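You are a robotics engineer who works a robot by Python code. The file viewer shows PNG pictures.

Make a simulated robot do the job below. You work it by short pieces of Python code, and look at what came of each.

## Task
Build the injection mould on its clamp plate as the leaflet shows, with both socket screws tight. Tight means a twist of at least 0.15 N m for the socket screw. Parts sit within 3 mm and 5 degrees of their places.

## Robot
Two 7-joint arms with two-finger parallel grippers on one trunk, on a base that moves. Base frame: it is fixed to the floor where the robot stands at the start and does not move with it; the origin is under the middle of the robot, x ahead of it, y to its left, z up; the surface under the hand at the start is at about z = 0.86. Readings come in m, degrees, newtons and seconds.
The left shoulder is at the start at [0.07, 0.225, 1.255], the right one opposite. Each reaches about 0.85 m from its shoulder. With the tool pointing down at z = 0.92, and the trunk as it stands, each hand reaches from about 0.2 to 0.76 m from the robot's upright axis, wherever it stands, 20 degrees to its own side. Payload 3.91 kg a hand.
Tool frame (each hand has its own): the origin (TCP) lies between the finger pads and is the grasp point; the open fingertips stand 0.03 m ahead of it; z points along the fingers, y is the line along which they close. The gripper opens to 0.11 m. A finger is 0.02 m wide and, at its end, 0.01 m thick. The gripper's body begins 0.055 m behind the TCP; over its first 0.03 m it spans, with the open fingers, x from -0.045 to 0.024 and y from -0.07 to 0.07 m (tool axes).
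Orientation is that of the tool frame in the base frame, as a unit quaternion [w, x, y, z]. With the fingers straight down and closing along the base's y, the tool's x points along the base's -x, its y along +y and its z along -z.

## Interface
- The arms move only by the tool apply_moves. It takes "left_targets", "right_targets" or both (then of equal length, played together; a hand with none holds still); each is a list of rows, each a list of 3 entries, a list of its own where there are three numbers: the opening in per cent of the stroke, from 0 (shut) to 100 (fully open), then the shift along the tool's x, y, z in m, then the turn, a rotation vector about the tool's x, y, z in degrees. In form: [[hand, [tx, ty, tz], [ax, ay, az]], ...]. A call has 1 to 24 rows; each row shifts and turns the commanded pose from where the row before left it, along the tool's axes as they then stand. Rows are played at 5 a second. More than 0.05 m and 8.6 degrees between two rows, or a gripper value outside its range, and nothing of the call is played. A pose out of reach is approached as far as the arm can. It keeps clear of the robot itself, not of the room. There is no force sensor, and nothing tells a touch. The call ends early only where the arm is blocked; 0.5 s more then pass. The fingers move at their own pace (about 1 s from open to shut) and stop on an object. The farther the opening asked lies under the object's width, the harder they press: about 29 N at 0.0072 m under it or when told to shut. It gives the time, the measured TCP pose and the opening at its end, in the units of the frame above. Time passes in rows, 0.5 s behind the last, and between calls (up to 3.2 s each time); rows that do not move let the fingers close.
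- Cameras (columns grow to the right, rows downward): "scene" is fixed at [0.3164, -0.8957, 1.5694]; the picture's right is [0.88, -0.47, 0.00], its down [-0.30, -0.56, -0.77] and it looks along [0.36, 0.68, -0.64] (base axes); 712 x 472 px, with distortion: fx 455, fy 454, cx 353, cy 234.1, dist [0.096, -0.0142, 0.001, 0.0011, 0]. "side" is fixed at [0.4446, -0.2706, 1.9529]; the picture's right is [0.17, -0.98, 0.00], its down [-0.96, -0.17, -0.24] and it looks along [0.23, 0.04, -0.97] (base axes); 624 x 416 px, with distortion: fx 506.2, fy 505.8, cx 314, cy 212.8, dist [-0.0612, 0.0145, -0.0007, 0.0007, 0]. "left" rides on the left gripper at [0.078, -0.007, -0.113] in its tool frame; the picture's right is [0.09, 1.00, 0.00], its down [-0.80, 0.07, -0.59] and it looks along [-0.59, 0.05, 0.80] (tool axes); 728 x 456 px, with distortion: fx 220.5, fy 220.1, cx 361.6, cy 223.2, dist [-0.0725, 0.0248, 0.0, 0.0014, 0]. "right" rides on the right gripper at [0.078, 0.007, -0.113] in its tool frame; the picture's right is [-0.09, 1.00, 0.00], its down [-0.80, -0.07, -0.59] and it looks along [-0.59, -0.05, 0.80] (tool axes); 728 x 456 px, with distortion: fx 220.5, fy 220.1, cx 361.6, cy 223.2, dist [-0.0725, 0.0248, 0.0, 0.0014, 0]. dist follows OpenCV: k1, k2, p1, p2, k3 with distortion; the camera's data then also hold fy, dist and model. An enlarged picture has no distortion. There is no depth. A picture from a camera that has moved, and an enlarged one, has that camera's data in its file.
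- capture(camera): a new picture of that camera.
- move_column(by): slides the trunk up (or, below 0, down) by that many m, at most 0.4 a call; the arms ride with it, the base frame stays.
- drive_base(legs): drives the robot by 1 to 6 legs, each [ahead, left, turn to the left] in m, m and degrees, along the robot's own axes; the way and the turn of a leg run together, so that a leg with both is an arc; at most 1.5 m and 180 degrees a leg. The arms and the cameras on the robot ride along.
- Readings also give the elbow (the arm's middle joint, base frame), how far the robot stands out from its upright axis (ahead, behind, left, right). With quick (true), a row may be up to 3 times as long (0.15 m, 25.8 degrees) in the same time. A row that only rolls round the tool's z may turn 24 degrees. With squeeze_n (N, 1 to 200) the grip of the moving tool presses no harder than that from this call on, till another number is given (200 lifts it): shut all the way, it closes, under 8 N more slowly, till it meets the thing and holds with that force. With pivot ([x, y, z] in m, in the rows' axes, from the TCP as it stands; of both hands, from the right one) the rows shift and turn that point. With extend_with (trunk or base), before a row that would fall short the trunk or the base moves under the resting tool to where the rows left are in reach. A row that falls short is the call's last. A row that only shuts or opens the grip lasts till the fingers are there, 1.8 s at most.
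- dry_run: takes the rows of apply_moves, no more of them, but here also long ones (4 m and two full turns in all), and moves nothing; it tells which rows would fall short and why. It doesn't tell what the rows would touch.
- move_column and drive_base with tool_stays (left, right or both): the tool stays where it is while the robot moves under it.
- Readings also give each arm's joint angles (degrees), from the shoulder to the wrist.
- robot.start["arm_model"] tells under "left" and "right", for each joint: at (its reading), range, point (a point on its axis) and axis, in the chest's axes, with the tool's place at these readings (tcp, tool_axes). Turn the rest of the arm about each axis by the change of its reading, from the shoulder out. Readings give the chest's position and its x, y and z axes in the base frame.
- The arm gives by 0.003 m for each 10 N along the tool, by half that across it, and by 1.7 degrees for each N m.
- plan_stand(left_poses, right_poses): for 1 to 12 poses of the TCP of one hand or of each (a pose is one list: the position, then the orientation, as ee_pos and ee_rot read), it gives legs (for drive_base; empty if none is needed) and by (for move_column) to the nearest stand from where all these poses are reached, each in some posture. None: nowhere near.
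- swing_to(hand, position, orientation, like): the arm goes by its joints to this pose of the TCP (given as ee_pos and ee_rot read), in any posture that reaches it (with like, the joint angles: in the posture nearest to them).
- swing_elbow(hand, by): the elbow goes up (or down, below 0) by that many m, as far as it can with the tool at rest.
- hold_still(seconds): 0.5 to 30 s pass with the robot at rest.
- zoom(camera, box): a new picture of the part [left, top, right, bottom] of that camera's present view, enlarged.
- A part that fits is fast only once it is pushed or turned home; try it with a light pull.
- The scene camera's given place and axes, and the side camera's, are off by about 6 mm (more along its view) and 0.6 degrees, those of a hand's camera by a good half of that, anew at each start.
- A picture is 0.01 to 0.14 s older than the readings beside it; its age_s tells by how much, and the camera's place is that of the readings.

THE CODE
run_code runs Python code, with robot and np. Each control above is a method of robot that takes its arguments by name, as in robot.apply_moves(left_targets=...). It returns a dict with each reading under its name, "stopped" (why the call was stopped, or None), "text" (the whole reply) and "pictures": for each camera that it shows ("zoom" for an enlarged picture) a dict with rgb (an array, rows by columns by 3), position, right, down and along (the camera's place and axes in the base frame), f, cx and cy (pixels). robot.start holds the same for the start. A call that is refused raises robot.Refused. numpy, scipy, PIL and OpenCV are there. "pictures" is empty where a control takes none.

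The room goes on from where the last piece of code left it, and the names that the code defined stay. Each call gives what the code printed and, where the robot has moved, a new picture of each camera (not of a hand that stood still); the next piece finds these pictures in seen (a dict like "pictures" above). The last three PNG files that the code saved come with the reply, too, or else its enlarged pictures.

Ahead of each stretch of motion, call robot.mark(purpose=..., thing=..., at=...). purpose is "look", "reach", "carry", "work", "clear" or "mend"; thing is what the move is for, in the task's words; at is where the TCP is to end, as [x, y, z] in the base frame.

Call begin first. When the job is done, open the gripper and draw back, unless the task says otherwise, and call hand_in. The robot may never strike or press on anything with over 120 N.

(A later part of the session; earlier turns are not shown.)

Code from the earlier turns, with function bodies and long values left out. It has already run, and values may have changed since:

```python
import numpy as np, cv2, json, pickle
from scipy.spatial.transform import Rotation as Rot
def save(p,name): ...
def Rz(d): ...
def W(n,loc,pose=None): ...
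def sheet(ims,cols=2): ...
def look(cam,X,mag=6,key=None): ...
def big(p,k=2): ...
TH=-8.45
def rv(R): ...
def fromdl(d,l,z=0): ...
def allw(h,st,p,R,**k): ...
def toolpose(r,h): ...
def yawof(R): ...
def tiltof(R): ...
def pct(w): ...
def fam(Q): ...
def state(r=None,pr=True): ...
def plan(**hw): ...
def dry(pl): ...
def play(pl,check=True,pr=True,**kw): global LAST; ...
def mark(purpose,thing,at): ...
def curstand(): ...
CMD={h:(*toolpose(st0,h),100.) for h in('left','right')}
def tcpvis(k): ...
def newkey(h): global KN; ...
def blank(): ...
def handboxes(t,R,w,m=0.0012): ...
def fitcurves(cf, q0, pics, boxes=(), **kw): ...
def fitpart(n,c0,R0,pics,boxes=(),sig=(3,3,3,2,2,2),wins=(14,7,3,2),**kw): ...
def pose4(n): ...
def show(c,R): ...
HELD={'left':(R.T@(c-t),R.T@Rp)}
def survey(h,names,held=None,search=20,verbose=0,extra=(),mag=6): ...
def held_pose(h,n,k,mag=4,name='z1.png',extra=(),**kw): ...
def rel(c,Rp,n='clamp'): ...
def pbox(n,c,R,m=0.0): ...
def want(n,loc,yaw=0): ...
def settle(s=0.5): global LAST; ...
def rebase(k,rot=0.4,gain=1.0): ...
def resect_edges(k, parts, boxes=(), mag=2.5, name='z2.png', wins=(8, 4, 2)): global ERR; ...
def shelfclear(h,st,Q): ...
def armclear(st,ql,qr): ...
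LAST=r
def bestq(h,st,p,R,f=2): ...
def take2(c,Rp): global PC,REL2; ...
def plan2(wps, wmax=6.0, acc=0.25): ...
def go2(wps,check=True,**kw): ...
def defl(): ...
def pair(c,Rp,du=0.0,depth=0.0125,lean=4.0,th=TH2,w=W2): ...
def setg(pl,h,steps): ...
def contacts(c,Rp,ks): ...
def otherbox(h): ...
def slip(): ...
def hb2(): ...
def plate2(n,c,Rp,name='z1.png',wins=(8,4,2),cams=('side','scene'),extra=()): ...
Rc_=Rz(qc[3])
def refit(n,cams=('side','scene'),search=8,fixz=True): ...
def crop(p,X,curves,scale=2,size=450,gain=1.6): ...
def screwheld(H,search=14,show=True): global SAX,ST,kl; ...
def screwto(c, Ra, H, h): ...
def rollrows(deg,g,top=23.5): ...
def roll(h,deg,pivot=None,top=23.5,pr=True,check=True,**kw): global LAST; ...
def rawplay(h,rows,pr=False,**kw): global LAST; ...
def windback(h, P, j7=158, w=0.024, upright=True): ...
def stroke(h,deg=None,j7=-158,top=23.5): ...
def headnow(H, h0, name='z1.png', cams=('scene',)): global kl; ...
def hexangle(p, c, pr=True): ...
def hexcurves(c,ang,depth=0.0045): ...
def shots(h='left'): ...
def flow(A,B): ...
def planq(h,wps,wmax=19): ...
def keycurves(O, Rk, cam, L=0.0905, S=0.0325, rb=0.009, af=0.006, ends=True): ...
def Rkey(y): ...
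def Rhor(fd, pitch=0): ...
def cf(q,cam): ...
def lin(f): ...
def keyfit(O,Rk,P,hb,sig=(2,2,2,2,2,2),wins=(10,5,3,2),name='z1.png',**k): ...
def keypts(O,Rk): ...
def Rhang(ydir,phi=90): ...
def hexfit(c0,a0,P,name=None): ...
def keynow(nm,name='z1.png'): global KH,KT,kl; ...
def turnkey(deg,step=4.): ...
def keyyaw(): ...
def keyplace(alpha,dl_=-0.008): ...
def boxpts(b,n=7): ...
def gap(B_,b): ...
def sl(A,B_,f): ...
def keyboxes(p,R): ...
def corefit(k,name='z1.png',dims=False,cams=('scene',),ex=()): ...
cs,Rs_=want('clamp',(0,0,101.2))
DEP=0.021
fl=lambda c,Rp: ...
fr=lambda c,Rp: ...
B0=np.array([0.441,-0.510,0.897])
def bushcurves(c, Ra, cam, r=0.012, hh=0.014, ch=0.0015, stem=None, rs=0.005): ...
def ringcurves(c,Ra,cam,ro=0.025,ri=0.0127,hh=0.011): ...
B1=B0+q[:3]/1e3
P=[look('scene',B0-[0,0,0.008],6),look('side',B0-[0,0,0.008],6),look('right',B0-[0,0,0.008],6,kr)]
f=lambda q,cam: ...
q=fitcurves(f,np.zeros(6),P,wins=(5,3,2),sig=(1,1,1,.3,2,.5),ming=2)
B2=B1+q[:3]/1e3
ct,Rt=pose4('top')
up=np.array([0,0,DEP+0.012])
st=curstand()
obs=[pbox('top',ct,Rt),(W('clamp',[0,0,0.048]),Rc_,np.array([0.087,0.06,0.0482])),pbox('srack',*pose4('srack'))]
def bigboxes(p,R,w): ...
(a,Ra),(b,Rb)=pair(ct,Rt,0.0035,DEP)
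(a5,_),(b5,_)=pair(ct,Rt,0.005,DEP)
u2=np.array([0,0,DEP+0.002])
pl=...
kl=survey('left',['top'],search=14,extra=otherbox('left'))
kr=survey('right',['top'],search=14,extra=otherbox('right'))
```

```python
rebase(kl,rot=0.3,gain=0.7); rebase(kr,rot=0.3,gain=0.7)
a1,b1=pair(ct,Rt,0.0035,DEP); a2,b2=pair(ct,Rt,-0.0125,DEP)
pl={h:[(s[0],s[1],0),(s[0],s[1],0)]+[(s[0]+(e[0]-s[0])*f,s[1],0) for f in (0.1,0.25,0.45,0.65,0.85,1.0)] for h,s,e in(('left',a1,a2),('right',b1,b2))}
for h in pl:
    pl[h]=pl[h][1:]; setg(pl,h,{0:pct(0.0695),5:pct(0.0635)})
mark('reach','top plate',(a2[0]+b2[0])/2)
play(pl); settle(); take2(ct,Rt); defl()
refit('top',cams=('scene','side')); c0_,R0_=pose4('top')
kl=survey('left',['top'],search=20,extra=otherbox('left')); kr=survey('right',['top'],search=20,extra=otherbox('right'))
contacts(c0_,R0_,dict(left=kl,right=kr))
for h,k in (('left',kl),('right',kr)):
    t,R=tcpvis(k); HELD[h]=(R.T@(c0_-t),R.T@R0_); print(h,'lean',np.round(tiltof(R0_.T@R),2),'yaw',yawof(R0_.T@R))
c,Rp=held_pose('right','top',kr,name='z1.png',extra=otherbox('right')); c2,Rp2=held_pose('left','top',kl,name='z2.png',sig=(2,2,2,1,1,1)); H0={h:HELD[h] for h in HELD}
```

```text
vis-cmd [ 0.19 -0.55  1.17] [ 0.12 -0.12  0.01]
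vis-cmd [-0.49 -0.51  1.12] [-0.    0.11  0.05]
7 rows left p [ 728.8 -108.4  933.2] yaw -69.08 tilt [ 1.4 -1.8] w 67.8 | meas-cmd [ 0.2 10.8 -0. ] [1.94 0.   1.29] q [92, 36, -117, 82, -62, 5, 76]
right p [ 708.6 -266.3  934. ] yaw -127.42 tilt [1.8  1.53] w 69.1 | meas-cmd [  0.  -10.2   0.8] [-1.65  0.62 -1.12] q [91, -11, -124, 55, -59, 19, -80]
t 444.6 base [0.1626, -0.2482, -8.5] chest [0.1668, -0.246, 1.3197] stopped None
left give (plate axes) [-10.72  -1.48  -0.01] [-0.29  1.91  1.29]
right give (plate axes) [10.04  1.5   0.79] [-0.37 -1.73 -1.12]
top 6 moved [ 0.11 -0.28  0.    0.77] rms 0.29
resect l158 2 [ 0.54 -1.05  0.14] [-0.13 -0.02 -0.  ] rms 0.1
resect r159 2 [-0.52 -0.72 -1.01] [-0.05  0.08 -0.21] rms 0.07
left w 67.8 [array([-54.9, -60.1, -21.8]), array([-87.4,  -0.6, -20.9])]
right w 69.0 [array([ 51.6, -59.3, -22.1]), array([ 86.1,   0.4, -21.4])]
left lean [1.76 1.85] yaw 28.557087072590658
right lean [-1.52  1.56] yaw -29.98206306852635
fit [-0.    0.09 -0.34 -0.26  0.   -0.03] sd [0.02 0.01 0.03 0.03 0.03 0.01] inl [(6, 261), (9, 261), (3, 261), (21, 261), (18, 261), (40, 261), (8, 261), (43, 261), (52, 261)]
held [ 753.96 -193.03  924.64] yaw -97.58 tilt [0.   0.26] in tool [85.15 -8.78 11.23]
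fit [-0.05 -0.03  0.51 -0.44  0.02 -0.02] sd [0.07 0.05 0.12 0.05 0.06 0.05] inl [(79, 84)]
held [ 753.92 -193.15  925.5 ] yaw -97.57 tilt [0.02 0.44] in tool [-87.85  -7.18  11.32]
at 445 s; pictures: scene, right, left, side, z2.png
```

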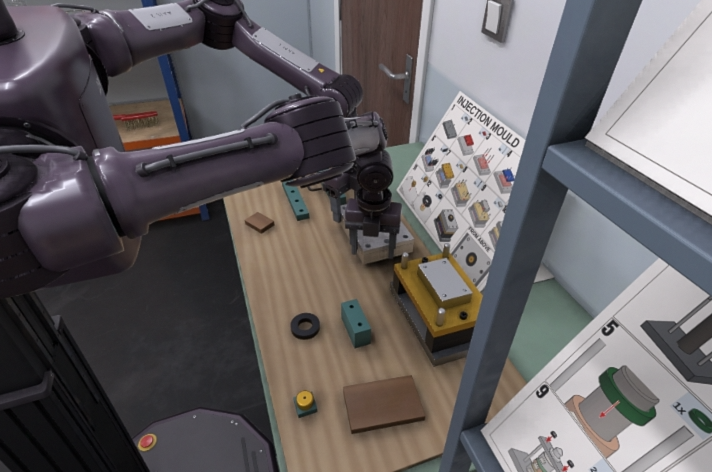

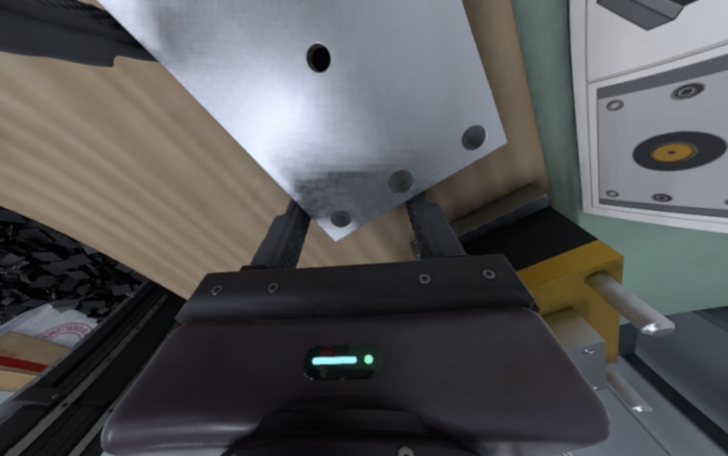

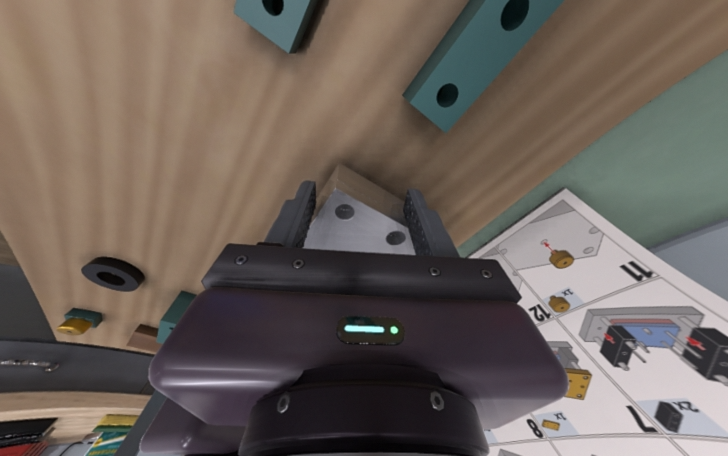

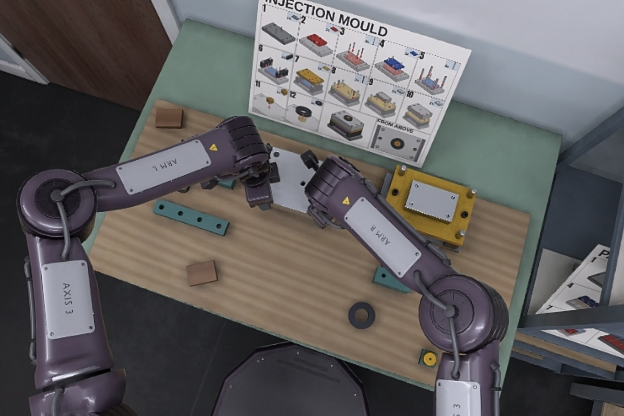

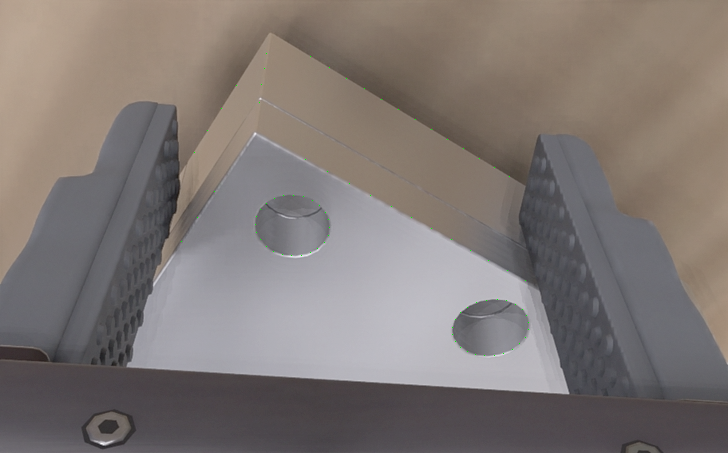

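```python
take2(c0_,R0_)
mark('carry','top plate',(pair(cs,Rs_,0,DEP)[0][0]+pair(cs,Rs_,0,DEP)[1][0])/2)
go2([dict(p=c0_+[0,0,0.011],v=0.004)]); settle(); defl()
kl=newkey('left'); kr=newkey('right')
c,Rp=held_pose('right','top',kr,name=None,extra=otherbox('right')); c2,Rp2=held_pose('left','top',kl,name='z2.png',sig=(2,2,2,1,1,1)); slip()
save(big(look('scene',c0_-[0,0,0.02],6),2),'z1.png')
```

```text
3 rows left p [ 728.6 -109.7  941.3] yaw -68.81 tilt [ 0.58 -1.79] w 67.3 | meas-cmd [-0.   9.5 -2.9] [1.95 0.84 1.51] q [93, 36, -117, 82, -63, 6, 77]
right p [ 709.9 -267.   940.1] yaw -127.53 tilt [1.6  1.17] w 67.4 | meas-cmd [  1.3 -10.9  -4.1] [-2.01  0.82 -1.23] q [92, -10, -124, 56, -60, 19, -80]
t 446.2 base [0.1626, -0.2482, -8.4] chest [0.1696, -0.2465, 1.3247] stopped None
left give (plate axes) [-9.96 -1.83 -6.01] [-1.09  1.83  1.51]
right give (plate axes) [ 9.92  0.94 -5.81] [-0.45 -2.04 -1.23]
fit [ 0.32  0.37 -0.93  0.71  1.21  1.3 ] sd [0.02 0.01 0.03 0.03 0.03 0.01] inl [(6, 260), (10, 260), (3, 260), (19, 260), (19, 260), (38, 260), (9, 260), (43, 260), (57, 260)]
held [ 755.42 -193.56  929.29] yaw -96.27 tilt [ 1.29 -0.33] in tool [85.61 -8.76 12.18]
fit [ 1.38 -0.53 -0.98  0.46  0.43  0.9 ] sd [0.07 0.05 0.12 0.05 0.06 0.05] inl [(81, 84)]
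held [ 755.44 -194.    930.79] yaw -96.44 tilt [ 1.53 -0.19] in tool [-88.81  -6.09  12.32]
left slip at the pad [-0.21 -0.17  0.37] [ 0.2   0.58 -0.91]
right slip at the pad [1.4  1.43 1.84] [ 1.43 -0.16 -1.26]
at 447 s; pictures: scene, right, left, side, z2.png, z1.png
```

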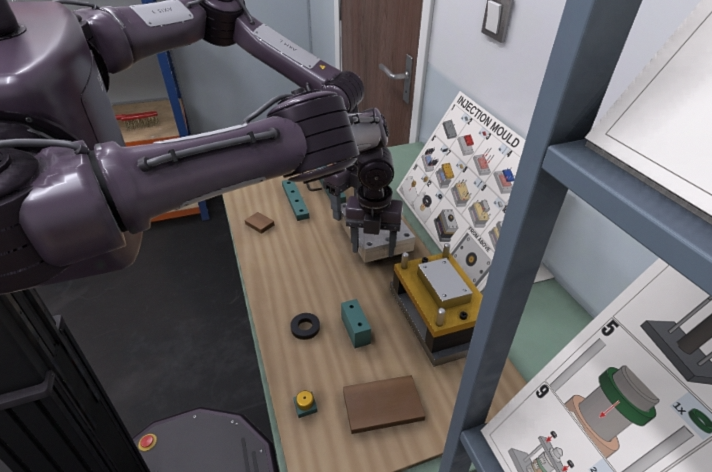

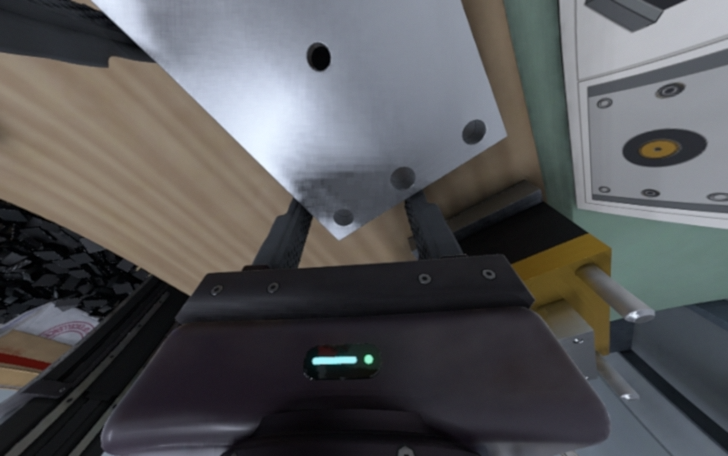

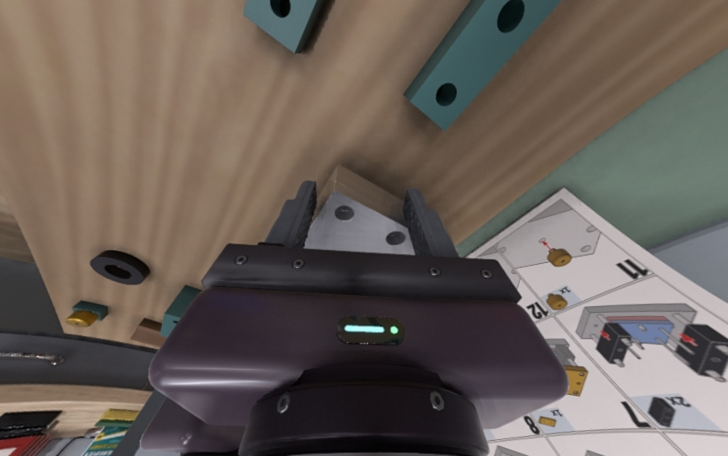

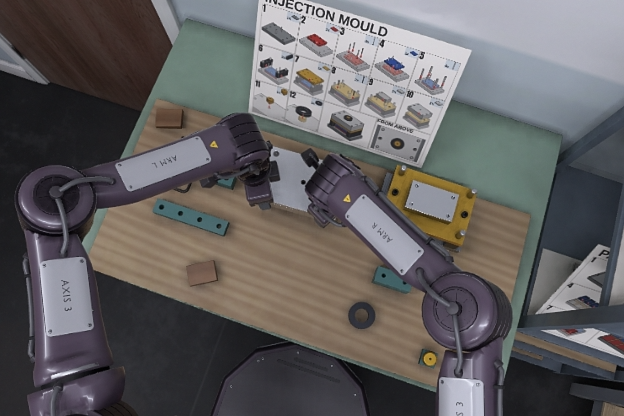

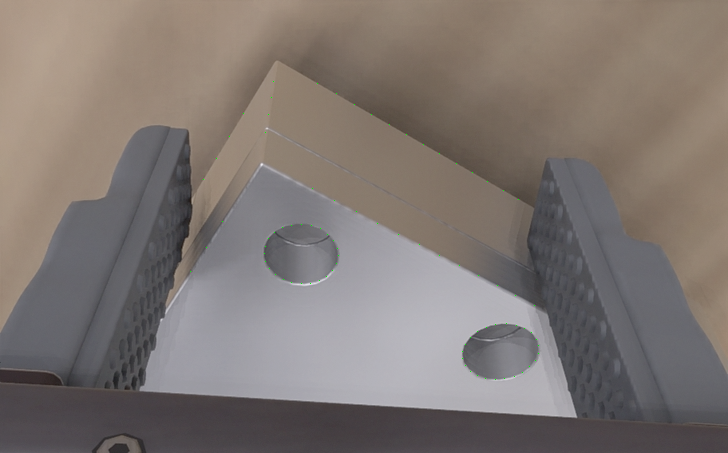

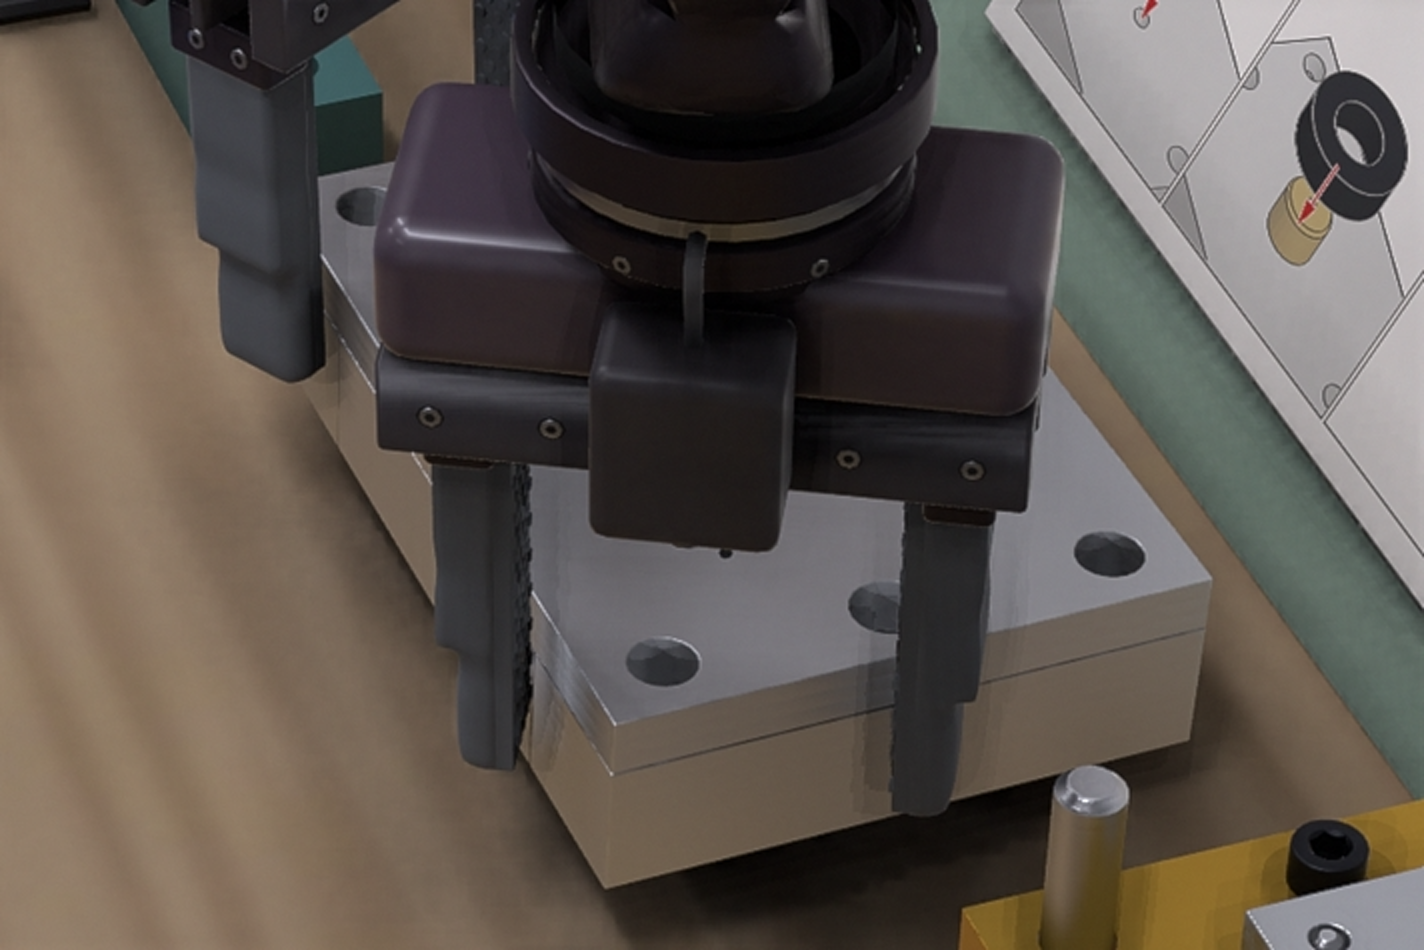

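```python
H0={h:HELD[h] for h in HELD}
settle(1.0); defl(); state()
kl=newkey('left'); kr=newkey('right')
c,Rp=held_pose('right','top',kr,name=None,extra=otherbox('right')); c2,Rp2=held_pose('left','top',kl,name=None,sig=(2,2,2,1,1,1)); slip()
c3,R3=plate2('top',(c+c2)/2,Rp,name='z1.png'); print(show(c3,R3))
contacts(c3,R3,dict(left=kl,right=kr))
```

```text
left give (plate axes) [-10.17  -1.76  -6.11] [-1.09  1.82  1.67]
right give (plate axes) [ 9.79  1.13 -6.01] [-0.3  -2.07 -1.24]
left p [ 728.2 -108.9  938.1] yaw -68.65 tilt [ 0.58 -1.79] w 67.0 | meas-cmd [-0.4 10.3 -6.1] [1.95 0.84 1.67] q [92, 36, -117, 82, -63, 6, 77]
right p [ 708.4 -266.   938.2] yaw -127.52 tilt [1.85 1.17] w 67.1 | meas-cmd [-0.2 -9.9 -6. ] [-2.01  0.56 -1.24] q [92, -10, -124, 56, -60, 19, -80]
t 447.8 base [0.1626, -0.2482, -8.4] chest [0.1698, -0.2465, 1.3245] stopped None
fit [ 0.13  0.02 -0.25  0.13  0.33  0.09] sd [0.02 0.01 0.03 0.03 0.03 0.01] inl [(5, 261), (10, 261), (3, 261), (19, 261), (20, 261), (41, 261), (9, 261), (45, 261), (55, 261)]
held [ 755.75 -193.52  928.95] yaw -96.23 tilt [ 1.58 -0.46] in tool [85.69 -8.67 12.43]
fit [ 0.16 -0.07 -0.2   0.09  0.21  0.05] sd [0.07 0.05 0.12 0.05 0.06 0.05] inl [(81, 84)]
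held [ 755.74 -193.94  930.56] yaw -96.36 tilt [ 1.78 -0.28] in tool [-88.93  -5.96  12.52]
left slip at the pad [-0.06  0.03  0.09] [ 0.16  0.16 -0.05]
right slip at the pad [0.13 0.13 0.39] [ 0.34 -0.1  -0.08]
fit [-0.45 -0.23  0.33  0.38 -0.08  0.01] sd [0.07 0.09 0.17 0.08 0.04 0.03] inl [(14, 33), (19, 33), (115, 119)]
rel to clamp [-262.42  -31.39   37.04] yaw 2.46 tilt [0.6  1.61]
[ 755.29 -193.96  930.08] yaw -96.22 tilt [ 1.5  -0.84]
left w 67.0 [array([-56.5, -59.6, -21.8]), array([-87.5,  -0.2, -20.7])]
right w 67.1 [array([ 51. , -59.1, -22.6]), array([ 85.9,  -1.9, -19.9])]
at 448 s; pictures: scene, side, z1.png
```

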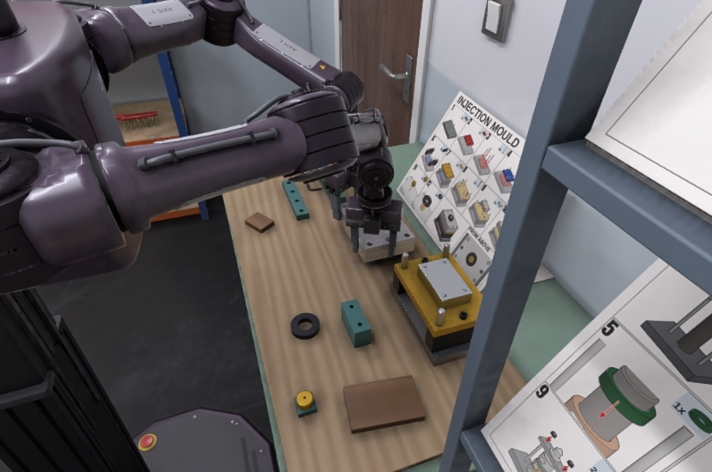

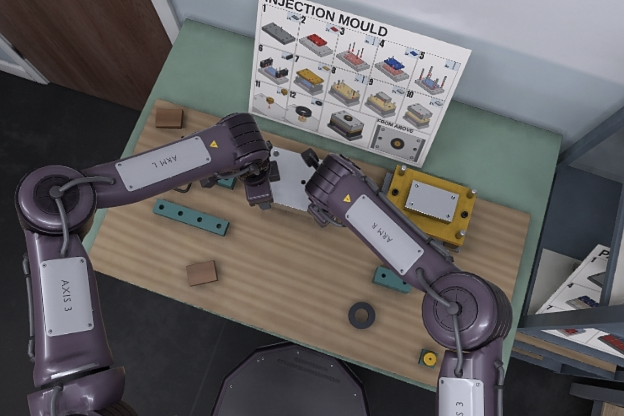

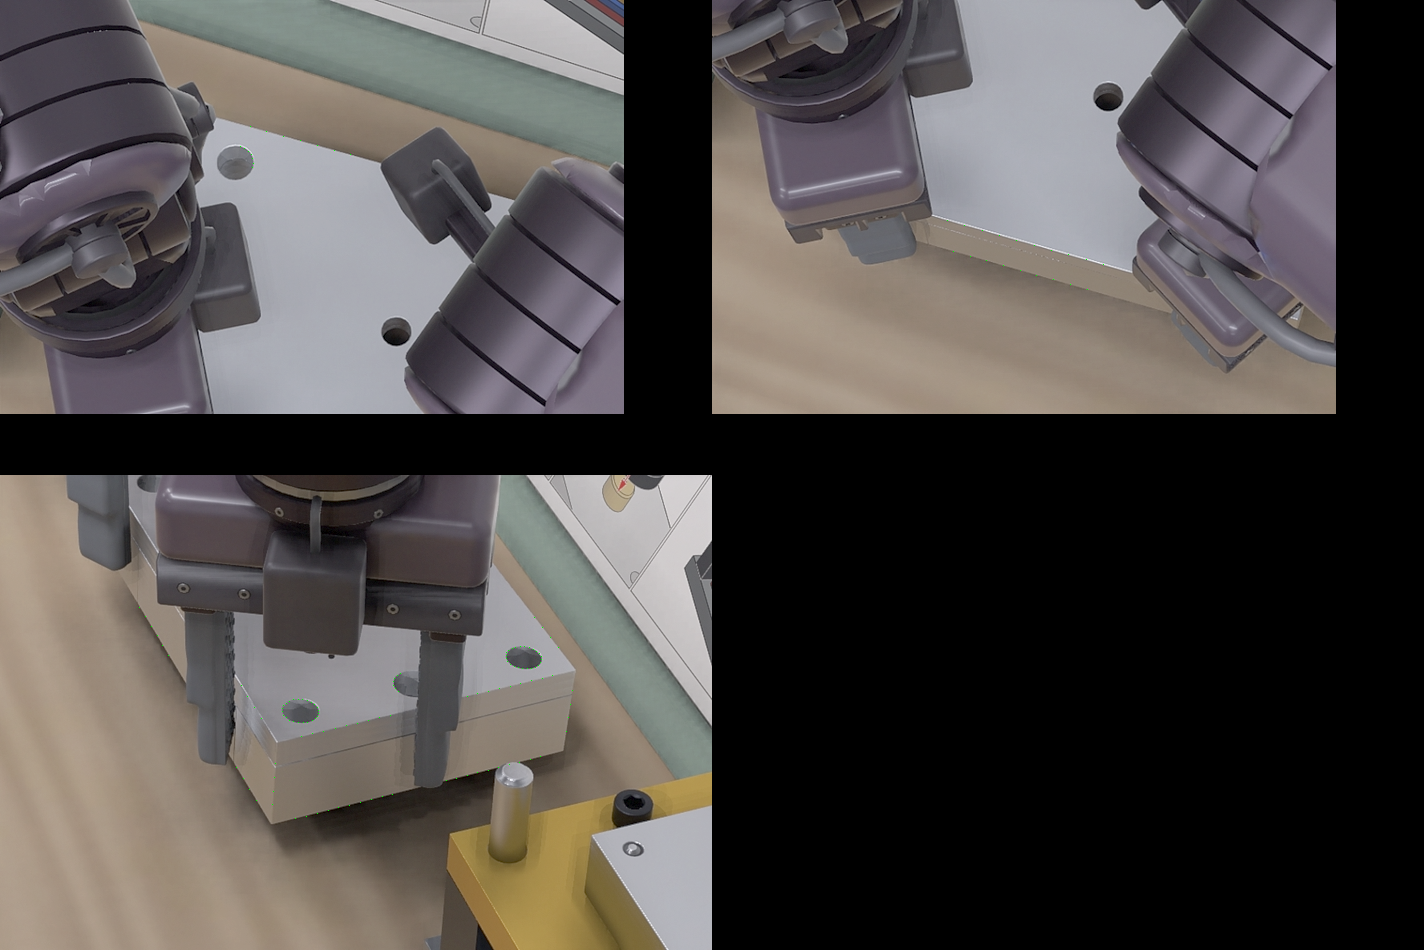

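```python
H0={h:HELD[h] for h in HELD}; t_0=LAST['time']
take2(c3,R3)
Rl=Rz(-97.5)
go2([dict(p=c3+[0,0,0.005],g=0.0015,v=0.005),dict(p=c3+[0,0,0.042],R=Rl,v=0.018)],wmax=2); defl()
kl=newkey('left'); kr=newkey('right')
c,Rp=held_pose('right','top',kr,name=None,extra=otherbox('right')); c2,Rp2=held_pose('left','top',kl,name=None,sig=(2,2,2,1,1,1)); slip(); print('dt',LAST['time']-t_0)
c3,R3=plate2('top',(c+c2)/2,Rp,name='z1.png'); print(show(c3,R3))
contacts(c3,R3,dict(left=kl,right=kr))
```

```text
5 rows left p [ 730.1 -108.3  979. ] yaw -69.73 tilt [ 2.08 -2.43] w 66.7 | meas-cmd [ 0.3 11.6 -5.4] [2.16 0.78 1.97] q [97, 39, -115, 86, -66, 6, 76]
right p [ 708.6 -265.5  978.6] yaw -128.88 tilt [2.97 0.15] w 67.2 | meas-cmd [  1.6 -12.1  -7.3] [-2.06  0.97 -1.42] q [97, -9, -120, 61, -63, 18, -77]
t 449.2 base [0.1626, -0.2482, -8.4] chest [0.1696, -0.2468, 1.3245] stopped None
left give (plate axes) [-11.57  -1.18  -5.41] [-1.06  2.04  1.97]
right give (plate axes) [11.81  3.15 -7.29] [-0.7  -2.17 -1.42]
fit [-0.28 -0.01  0.21  0.46  0.01  0.39] sd [0.02 0.01 0.03 0.03 0.03 0.01] inl [(6, 259), (10, 259), (2, 259), (18, 259), (19, 259), (29, 259), (9, 259), (47, 259), (49, 259)]
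held [ 758.06 -191.94  971.01] yaw -97.10 tilt [0.26 0.04] in tool [85.52 -8.87 12.21]
fit [ 0.46 -0.02 -0.55  0.22  0.19  0.17] sd [0.15 0.07 0.15 0.05 0.13 0.09] inl [(76, 82)]
held [ 755.49 -193.43  969.48] yaw -97.23 tilt [0.27 0.13] in tool [-89.08  -5.55  13.09]
left slip at the pad [0.01 0.16 0.26] [ 0.1   0.28 -0.17]
right slip at the pad [0.18 0.21 0.5 ] [ 0.31  0.37 -0.36]
dt 1.3999999999999773
fit [-1.01 -0.87  1.16  0.61  0.08 -0.06] sd [0.08 0.09 0.19 0.1  0.04 0.03] inl [(20, 40), (17, 40), (115, 119)]
rel to clamp [-262.9   -30.98   78.36] yaw 1.53 tilt [0.51 0.42]
[ 755.77 -193.55  971.41] yaw -97.15 tilt [ 0.33 -0.57]
left w 66.7 [array([-56.6, -60.4, -24.5]), array([-87.3,  -1.2, -23. ])]
right w 67.2 [array([ 49.4, -57.4, -21.8]), array([ 84.7,  -0.3, -18.4])]
at 449 s; pictures: scene, right, left, side, z1.png
```

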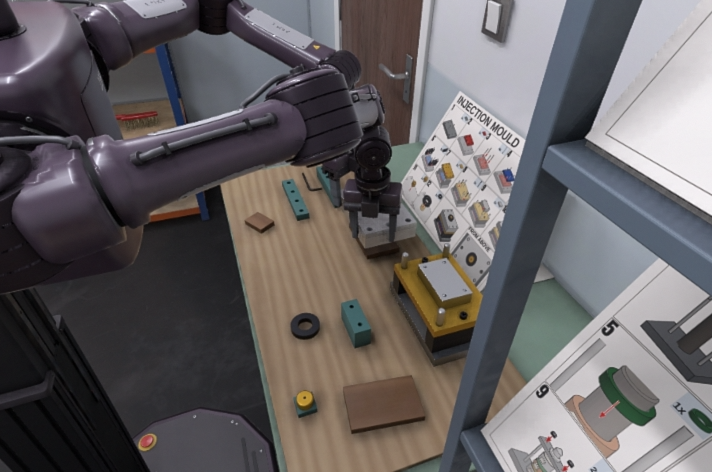

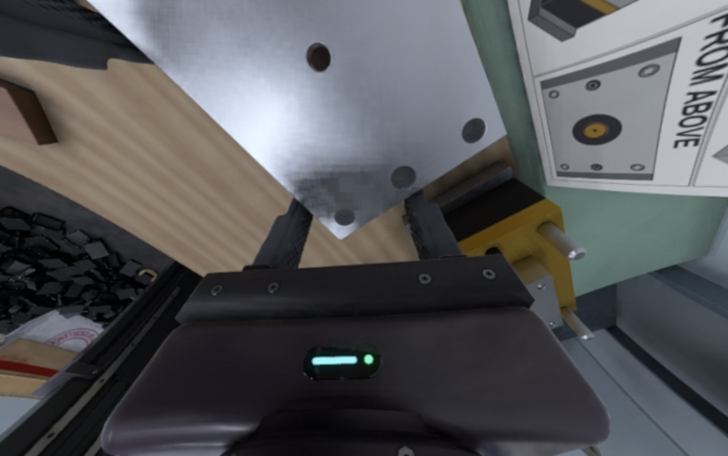

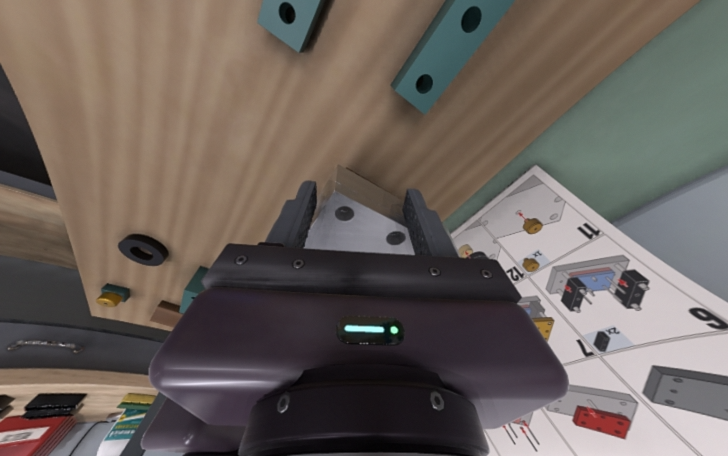

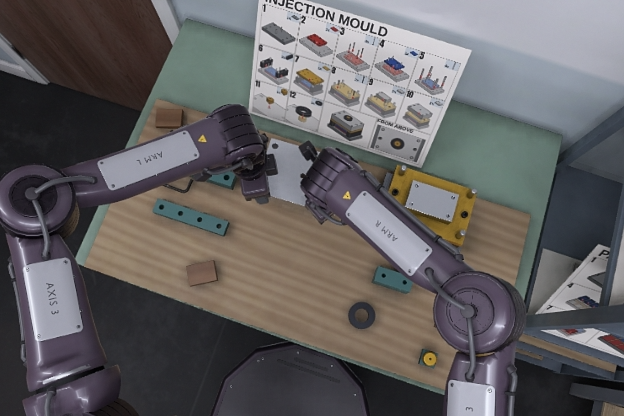

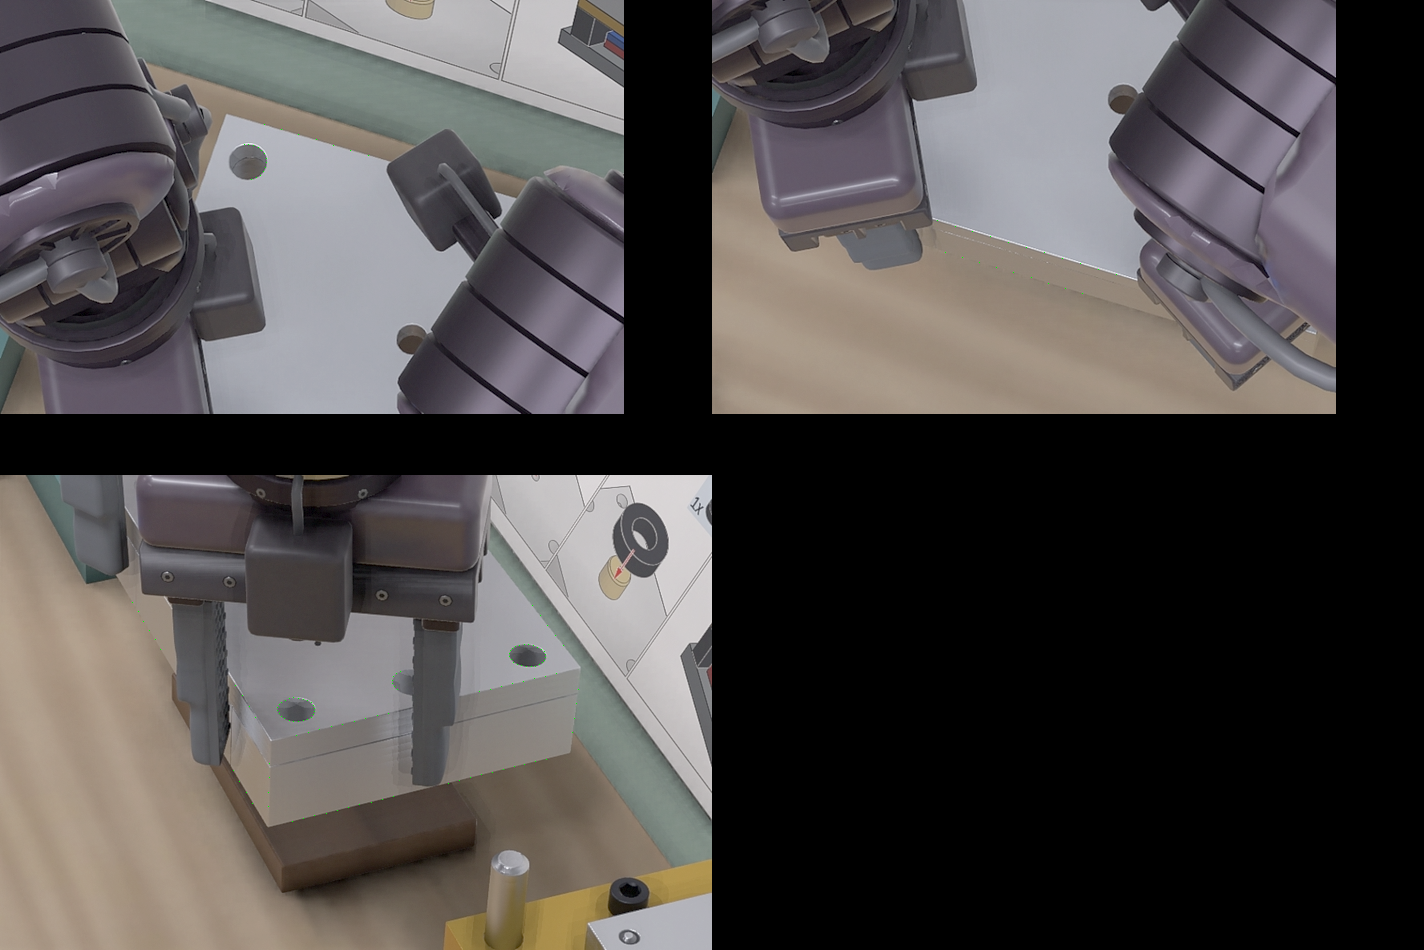

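```python
take2(np.array([0.7562,-0.1932,0.9708]),Rot.from_matrix([R3,Rp,Rp2]).mean().as_matrix()); print(show(*PC))
def tgt(z,dx=0,dy=0,ax=0,ay=0,yaw=0):
    c,R=want('clamp',(0.36+dx,-0.46+dy,z),-0.43+yaw); return c,R@Rot.from_rotvec(np.radians([ax,ay,0])).as_matrix()
cH,RH=tgt(146,ax=0.8,ay=-0.2); zc=1.046
wps=[dict(p=np.r_[PC[0][:2]+(cH-PC[0])[:2]*0.06,zc],v=0.032,b=0.05),dict(p=np.r_[cH[:2],zc],R=RH,v=0.036,b=0.006),dict(p=cH,v=0.008)]
pl,end,pp=plan2(wps); print(len(pp),dry(pl)); st=curstand()
mould=(W('clamp',[0,0,0.048]),Rc_,np.array([0.081,0.052,0.0482]))
for i in range(len(pp)):
    (p,R,g),(p2,R2,g2)=pl['left'][i],pl['right'][i]; ql,ml=bestq('left',st,p,R); qr,mr=bestq('right',st,p2,R2)
    B_=[pbox('top',*pp[i][:2])]+handboxes(p2-[0,0.012,0.006],R2,0.067,m=0)
    print(np.round(Rc_.T@(pp[i][0]-pose4('clamp')[0])*1e3),round(gap(B_,mould)),round(ml),round(mr),round(1e3*armclear(st,ql,qr)),round(1e3*shelfclear('right',st,qr[None])[0]))
print(np.round(1e3*shelfclear('right',st,np.array(LAST['right_joint angles'])[None])))
Q=allw('right',st,*pl['right'][-1][:2]); Q=Q[fam(Q)==2]; print(np.c_[np.round(Q),np.round(1e3*shelfclear('right',st,Q))][::2])
```

```text
[ 756.2 -193.2  970.8] yaw -97.16 tilt [ 0.29 -0.13]
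12 every row is in reach
[-261.  -30.   89.] 68 24 16 37 188
[-256.  -30.  110.] 67 22 17 35 184
[-241.  -28.  137.] 57 22 19 33 173
[-211.  -25.  152.] 42 22 24 33 154
[-175.  -21.  153.] 18 23 24 33 127
[-140.  -16.  153.] 17 24 24 33 105
[-104.  -12.  153.] 17 24 23 32 87
[-68.  -8. 153.] 16 24 22 31 72
[-36.  -5. 153.] 16 24 22 30 66
[-13.  -2. 153.] 16 20 21 28 63
[ -2.  -1. 152.] 15 19 21 28 60
[  0.  -0. 146.] 9 18 21 28 58
[198.]
[[  90.   36.  -91.   81.  -84.   -2. -105.   42.]
 [  94.   36.  -98.   82.  -80.    2. -103.   43.]
 [  99.   35. -105.   83.  -76.    6. -101.   45.]
 [ 103.   34. -111.   84.  -72.   10.  -99.   48.]
 [ 107.   33. -117.   85.  -68.   13.  -97.   51.]
 [ 110.   32. -123.   86.  -64.   16.  -95.   56.]
 [ 113.   30. -128.   87.  -60.   19.  -92.   60.]
 [ 116.   28. -133.   88.  -56.   21.  -90.   66.]
 [ 118.   26. -137.   89.  -52.   23.  -88.   71.]
 [ 120.   24. -141.   89.  -48.   25.  -85.   77.]
 [ 122.   22. -145.   90.  -44.   26.  -83.   84.]]
at 449 s; pictures: scene, side
```

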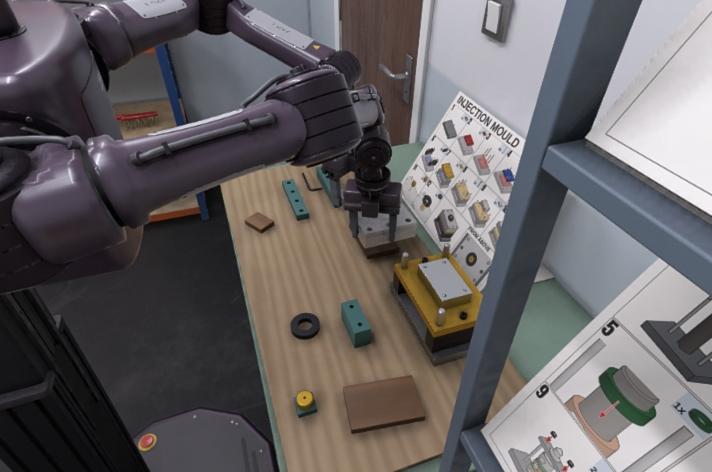

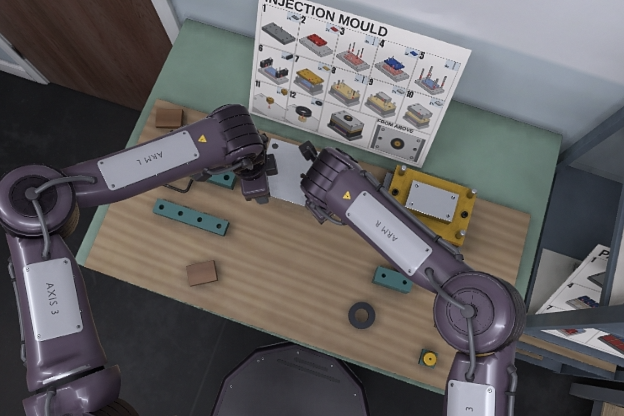

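```python
H0={h:HELD[h] for h in HELD}; t_0=LAST['time']
play(pl); take2(*end); settle(); defl()
def topnow(name='z1.png',c0=None):
    global kl,kr,c,Rp,c2,Rp2,c3,R3
    kl=newkey('left'); kr=newkey('right')
    c,Rp=held_pose('right','top',kr,name=None,extra=otherbox('right'),wins=(20,10,4,2)); c2,Rp2=held_pose('left','top',kl,name=None,sig=(2,2,2,1,1,1),wins=(20,10,4,2)); slip(); print('dt',LAST['time']-t_0); rel(c,Rp); rel(c2,Rp2)
    c3,R3=plate2('top',(c+c2)/2,Rot.from_matrix([Rp,Rp2]).mean().as_matrix(),name=name,wins=(12,6,3,2))
topnow()
```

```text
12 rows left p [ 724.7 -372.8 1045.2] yaw -71.58 tilt [ 3.08 -2.78] w 66.6 | meas-cmd [ 2.7 11.4 -6.4] [2.32 0.69 2.17] q [99, -3, -109, 57, -74, 16, 89]
right p [ 694.1 -530.7 1046.8] yaw -131.37 tilt [ 3.9 -0. ] w 66.0 | meas-cmd [ -0.6 -14.   -6.9] [-1.54  1.17 -2.01] q [110, 31, -124, 86, -65, 16, -93]
t 452.1 base [0.1626, -0.2482, -8.4] chest [0.1704, -0.2513, 1.3218] stopped None
left give (plate axes) [-11.52   1.2   -5.39] [-0.98  2.32  1.99]
right give (plate axes) [13.75  0.28 -7.13] [-0.92 -1.73 -2.13]
fit [ 2.33 -0.18 -1.2  -0.04  1.69 -1.32] sd [0.02 0.01 0.03 0.03 0.03 0.01] inl [(4, 259), (7, 259), (4, 259), (13, 259), (19, 259), (48, 259), (9, 259), (49, 259), (52, 259)]
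held [ 747.82 -460.35 1035.36] yaw -101.27 tilt [ 0.93 -0.05] in tool [86.87 -7.07 13.57]
fit [-1.3   0.12 -1.49  0.13  1.86 -2.17] sd [0.07 0.06 0.12 0.05 0.06 0.05] inl [(77, 83)]
held [ 746.38 -460.22 1036.33] yaw -101.22 tilt [1.11 0.11] in tool [-88.47  -6.8   14.5 ]
left slip at the pad [-0.78  1.26  1.9 ] [1.86 0.63 2.08]
right slip at the pad [ 0.1  -0.15  0.67] [ 1.17 -1.22  1.32]
dt 3.400000000000034
rel to clamp [  2.04   1.45 142.31] yaw -2.59 tilt [-0.09  0.92]
rel to clamp [  2.13   0.01 143.28] yaw -2.54 tilt [-0.28  1.08]
fit [-0.38 -0.72  1.43  0.27 -0.08 -0.03] sd [0.12 0.15 0.24 0.06 0.04 0.03] inl [(4, 24), (19, 24), (69, 97), (64, 97)]
rel to clamp [  2.86   0.46 144.22] yaw -2.59 tilt [0.09 0.97]
at 453 s; pictures: scene, right, left, side, z1.png
```

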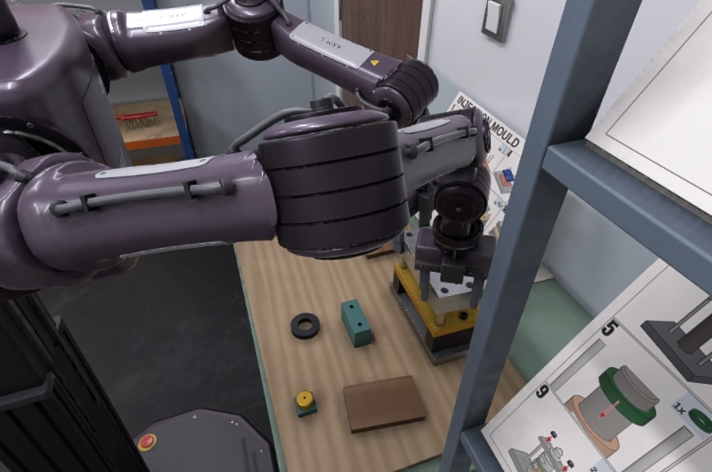

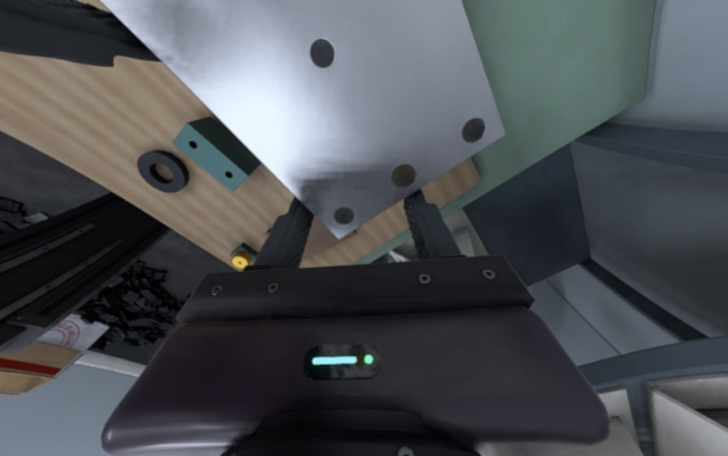

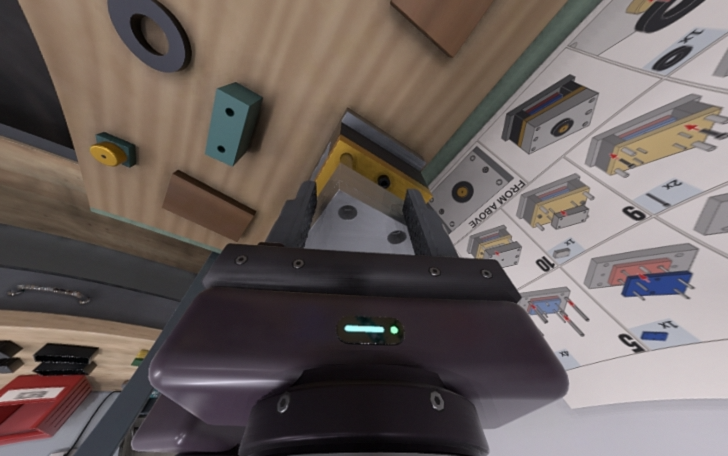

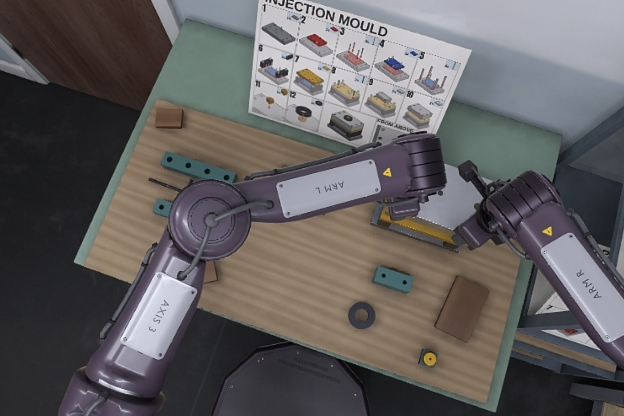

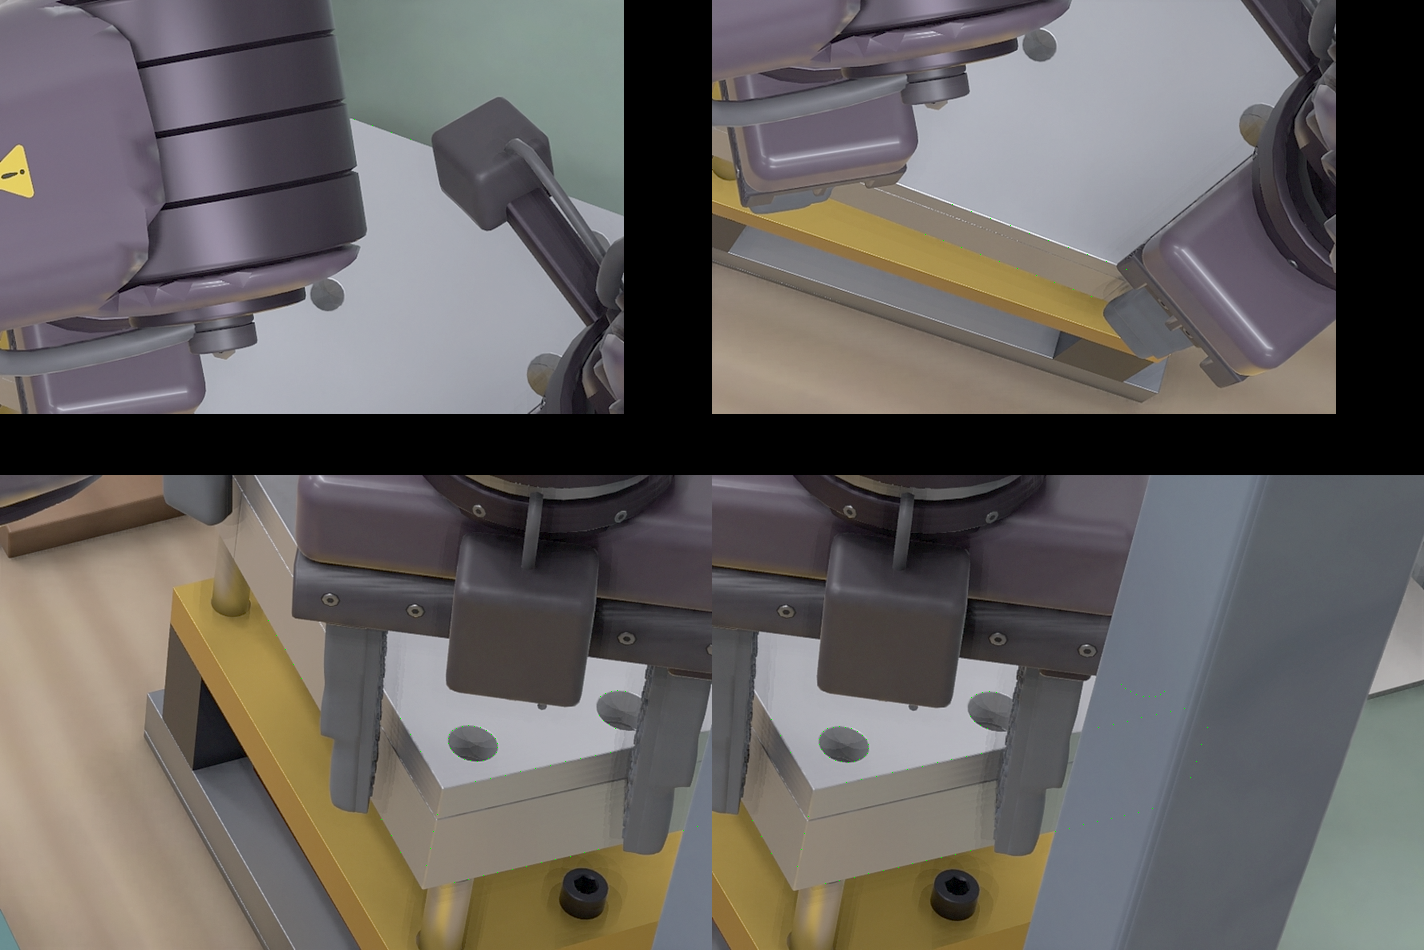

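```python
def hb3():
    B_=[]
    for h in('left','right'):
        t,R=toolpose(LAST,h); B_+=handboxes(t,R,LAST[h+'_grip_width'],m=0.002)
    B_.append((fromdl(0.655,-0.6445,1.2),Rz(TH),np.array([0.016,0.016,0.8])))
    return B_
def topfix(c0,R0,name='z1.png',wins=(5,3,2)):
    hb=hb3(); pics=[look('side',c0+R0@[0.02,-0.01,0],6),look('scene',c0+R0@[0.03,-0.045,-0.02],6)]
    c4,R4=fitpart('top',c0,R0,pics,hb,wins=wins,name=name,sig=(1,1,1,.4,.4,.4)); rel(c4,R4); return c4,R4
def leftrel(name='z2.png'):
    resect_edges(kl,['yellow#1','clamp'],boxes=[pbox('top',c3,R3,0.002),(W('clamp',[-0.074,-0.045,0.08]),np.eye(3),np.array([0.007,0.007,0.02])),(W('clamp',[-0.074,0.045,0.08]),np.eye(3),np.array([0.007,0.007,0.02])),(W('clamp',[-0.074,0,0.065]),np.eye(3),np.array([0.007,0.007,0.005])),(W('clamp',[-0.074,0,0.0225]),Rc_,np.array([0.0125,0.0595,0.022]))],mag=4,name=name)
    t,R=tcpvis(kl); c5,R5=t+R@HELD['left'][0],R@HELD['left'][1]; rel(c5,R5); return c5,R5
def holes(c,R):
    PT={(-74,45):(0.62,0.08),(-74,-45):(0.29,0.14),(74,-45):(0.08,-1.0),(74,45):(0.46,-1.05)}
    print([np.round(Rc_.T@(c+R@np.array([*k,-40])/1e3-W('clamp',np.array([k[0]+v[0],k[1]+v[1],96.2])/1e3))*1e3,1).tolist() for k,v in PT.items()])
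c4,R4=topfix(c3,R3); c5,R5=leftrel(); holes(c4,R4); holes(c5,R5)
```

```text
fit [-0.16 -0.16  0.26  0.01 -0.05  0.03] sd [0.05 0.03 0.1  0.07 0.05 0.03] inl [(81, 146), (73, 77)]
rel to clamp [  3.04   0.33 144.49] yaw -2.56 tilt [0.11 0.92]
fit [ 0.54 -2.17  1.31  0.27 -0.05 -0.08] sd [0.16 0.23 0.26 0.04 0.03 0.02] inl [(137, 144)]
rel to clamp [  3.75   0.68 143.87] yaw -2.61 tilt [-0.01  1.08]
[[4.4, 2.9, 7.7], [0.7, 2.9, 9.1], [0.8, -2.6, 8.9], [4.4, -2.6, 7.5]]
[[5.3, 3.2, 6.8], [1.5, 3.2, 8.5], [1.5, -2.4, 8.6], [5.3, -2.5, 6.9]]
at 453 s; pictures: z1.png, z2.png
```

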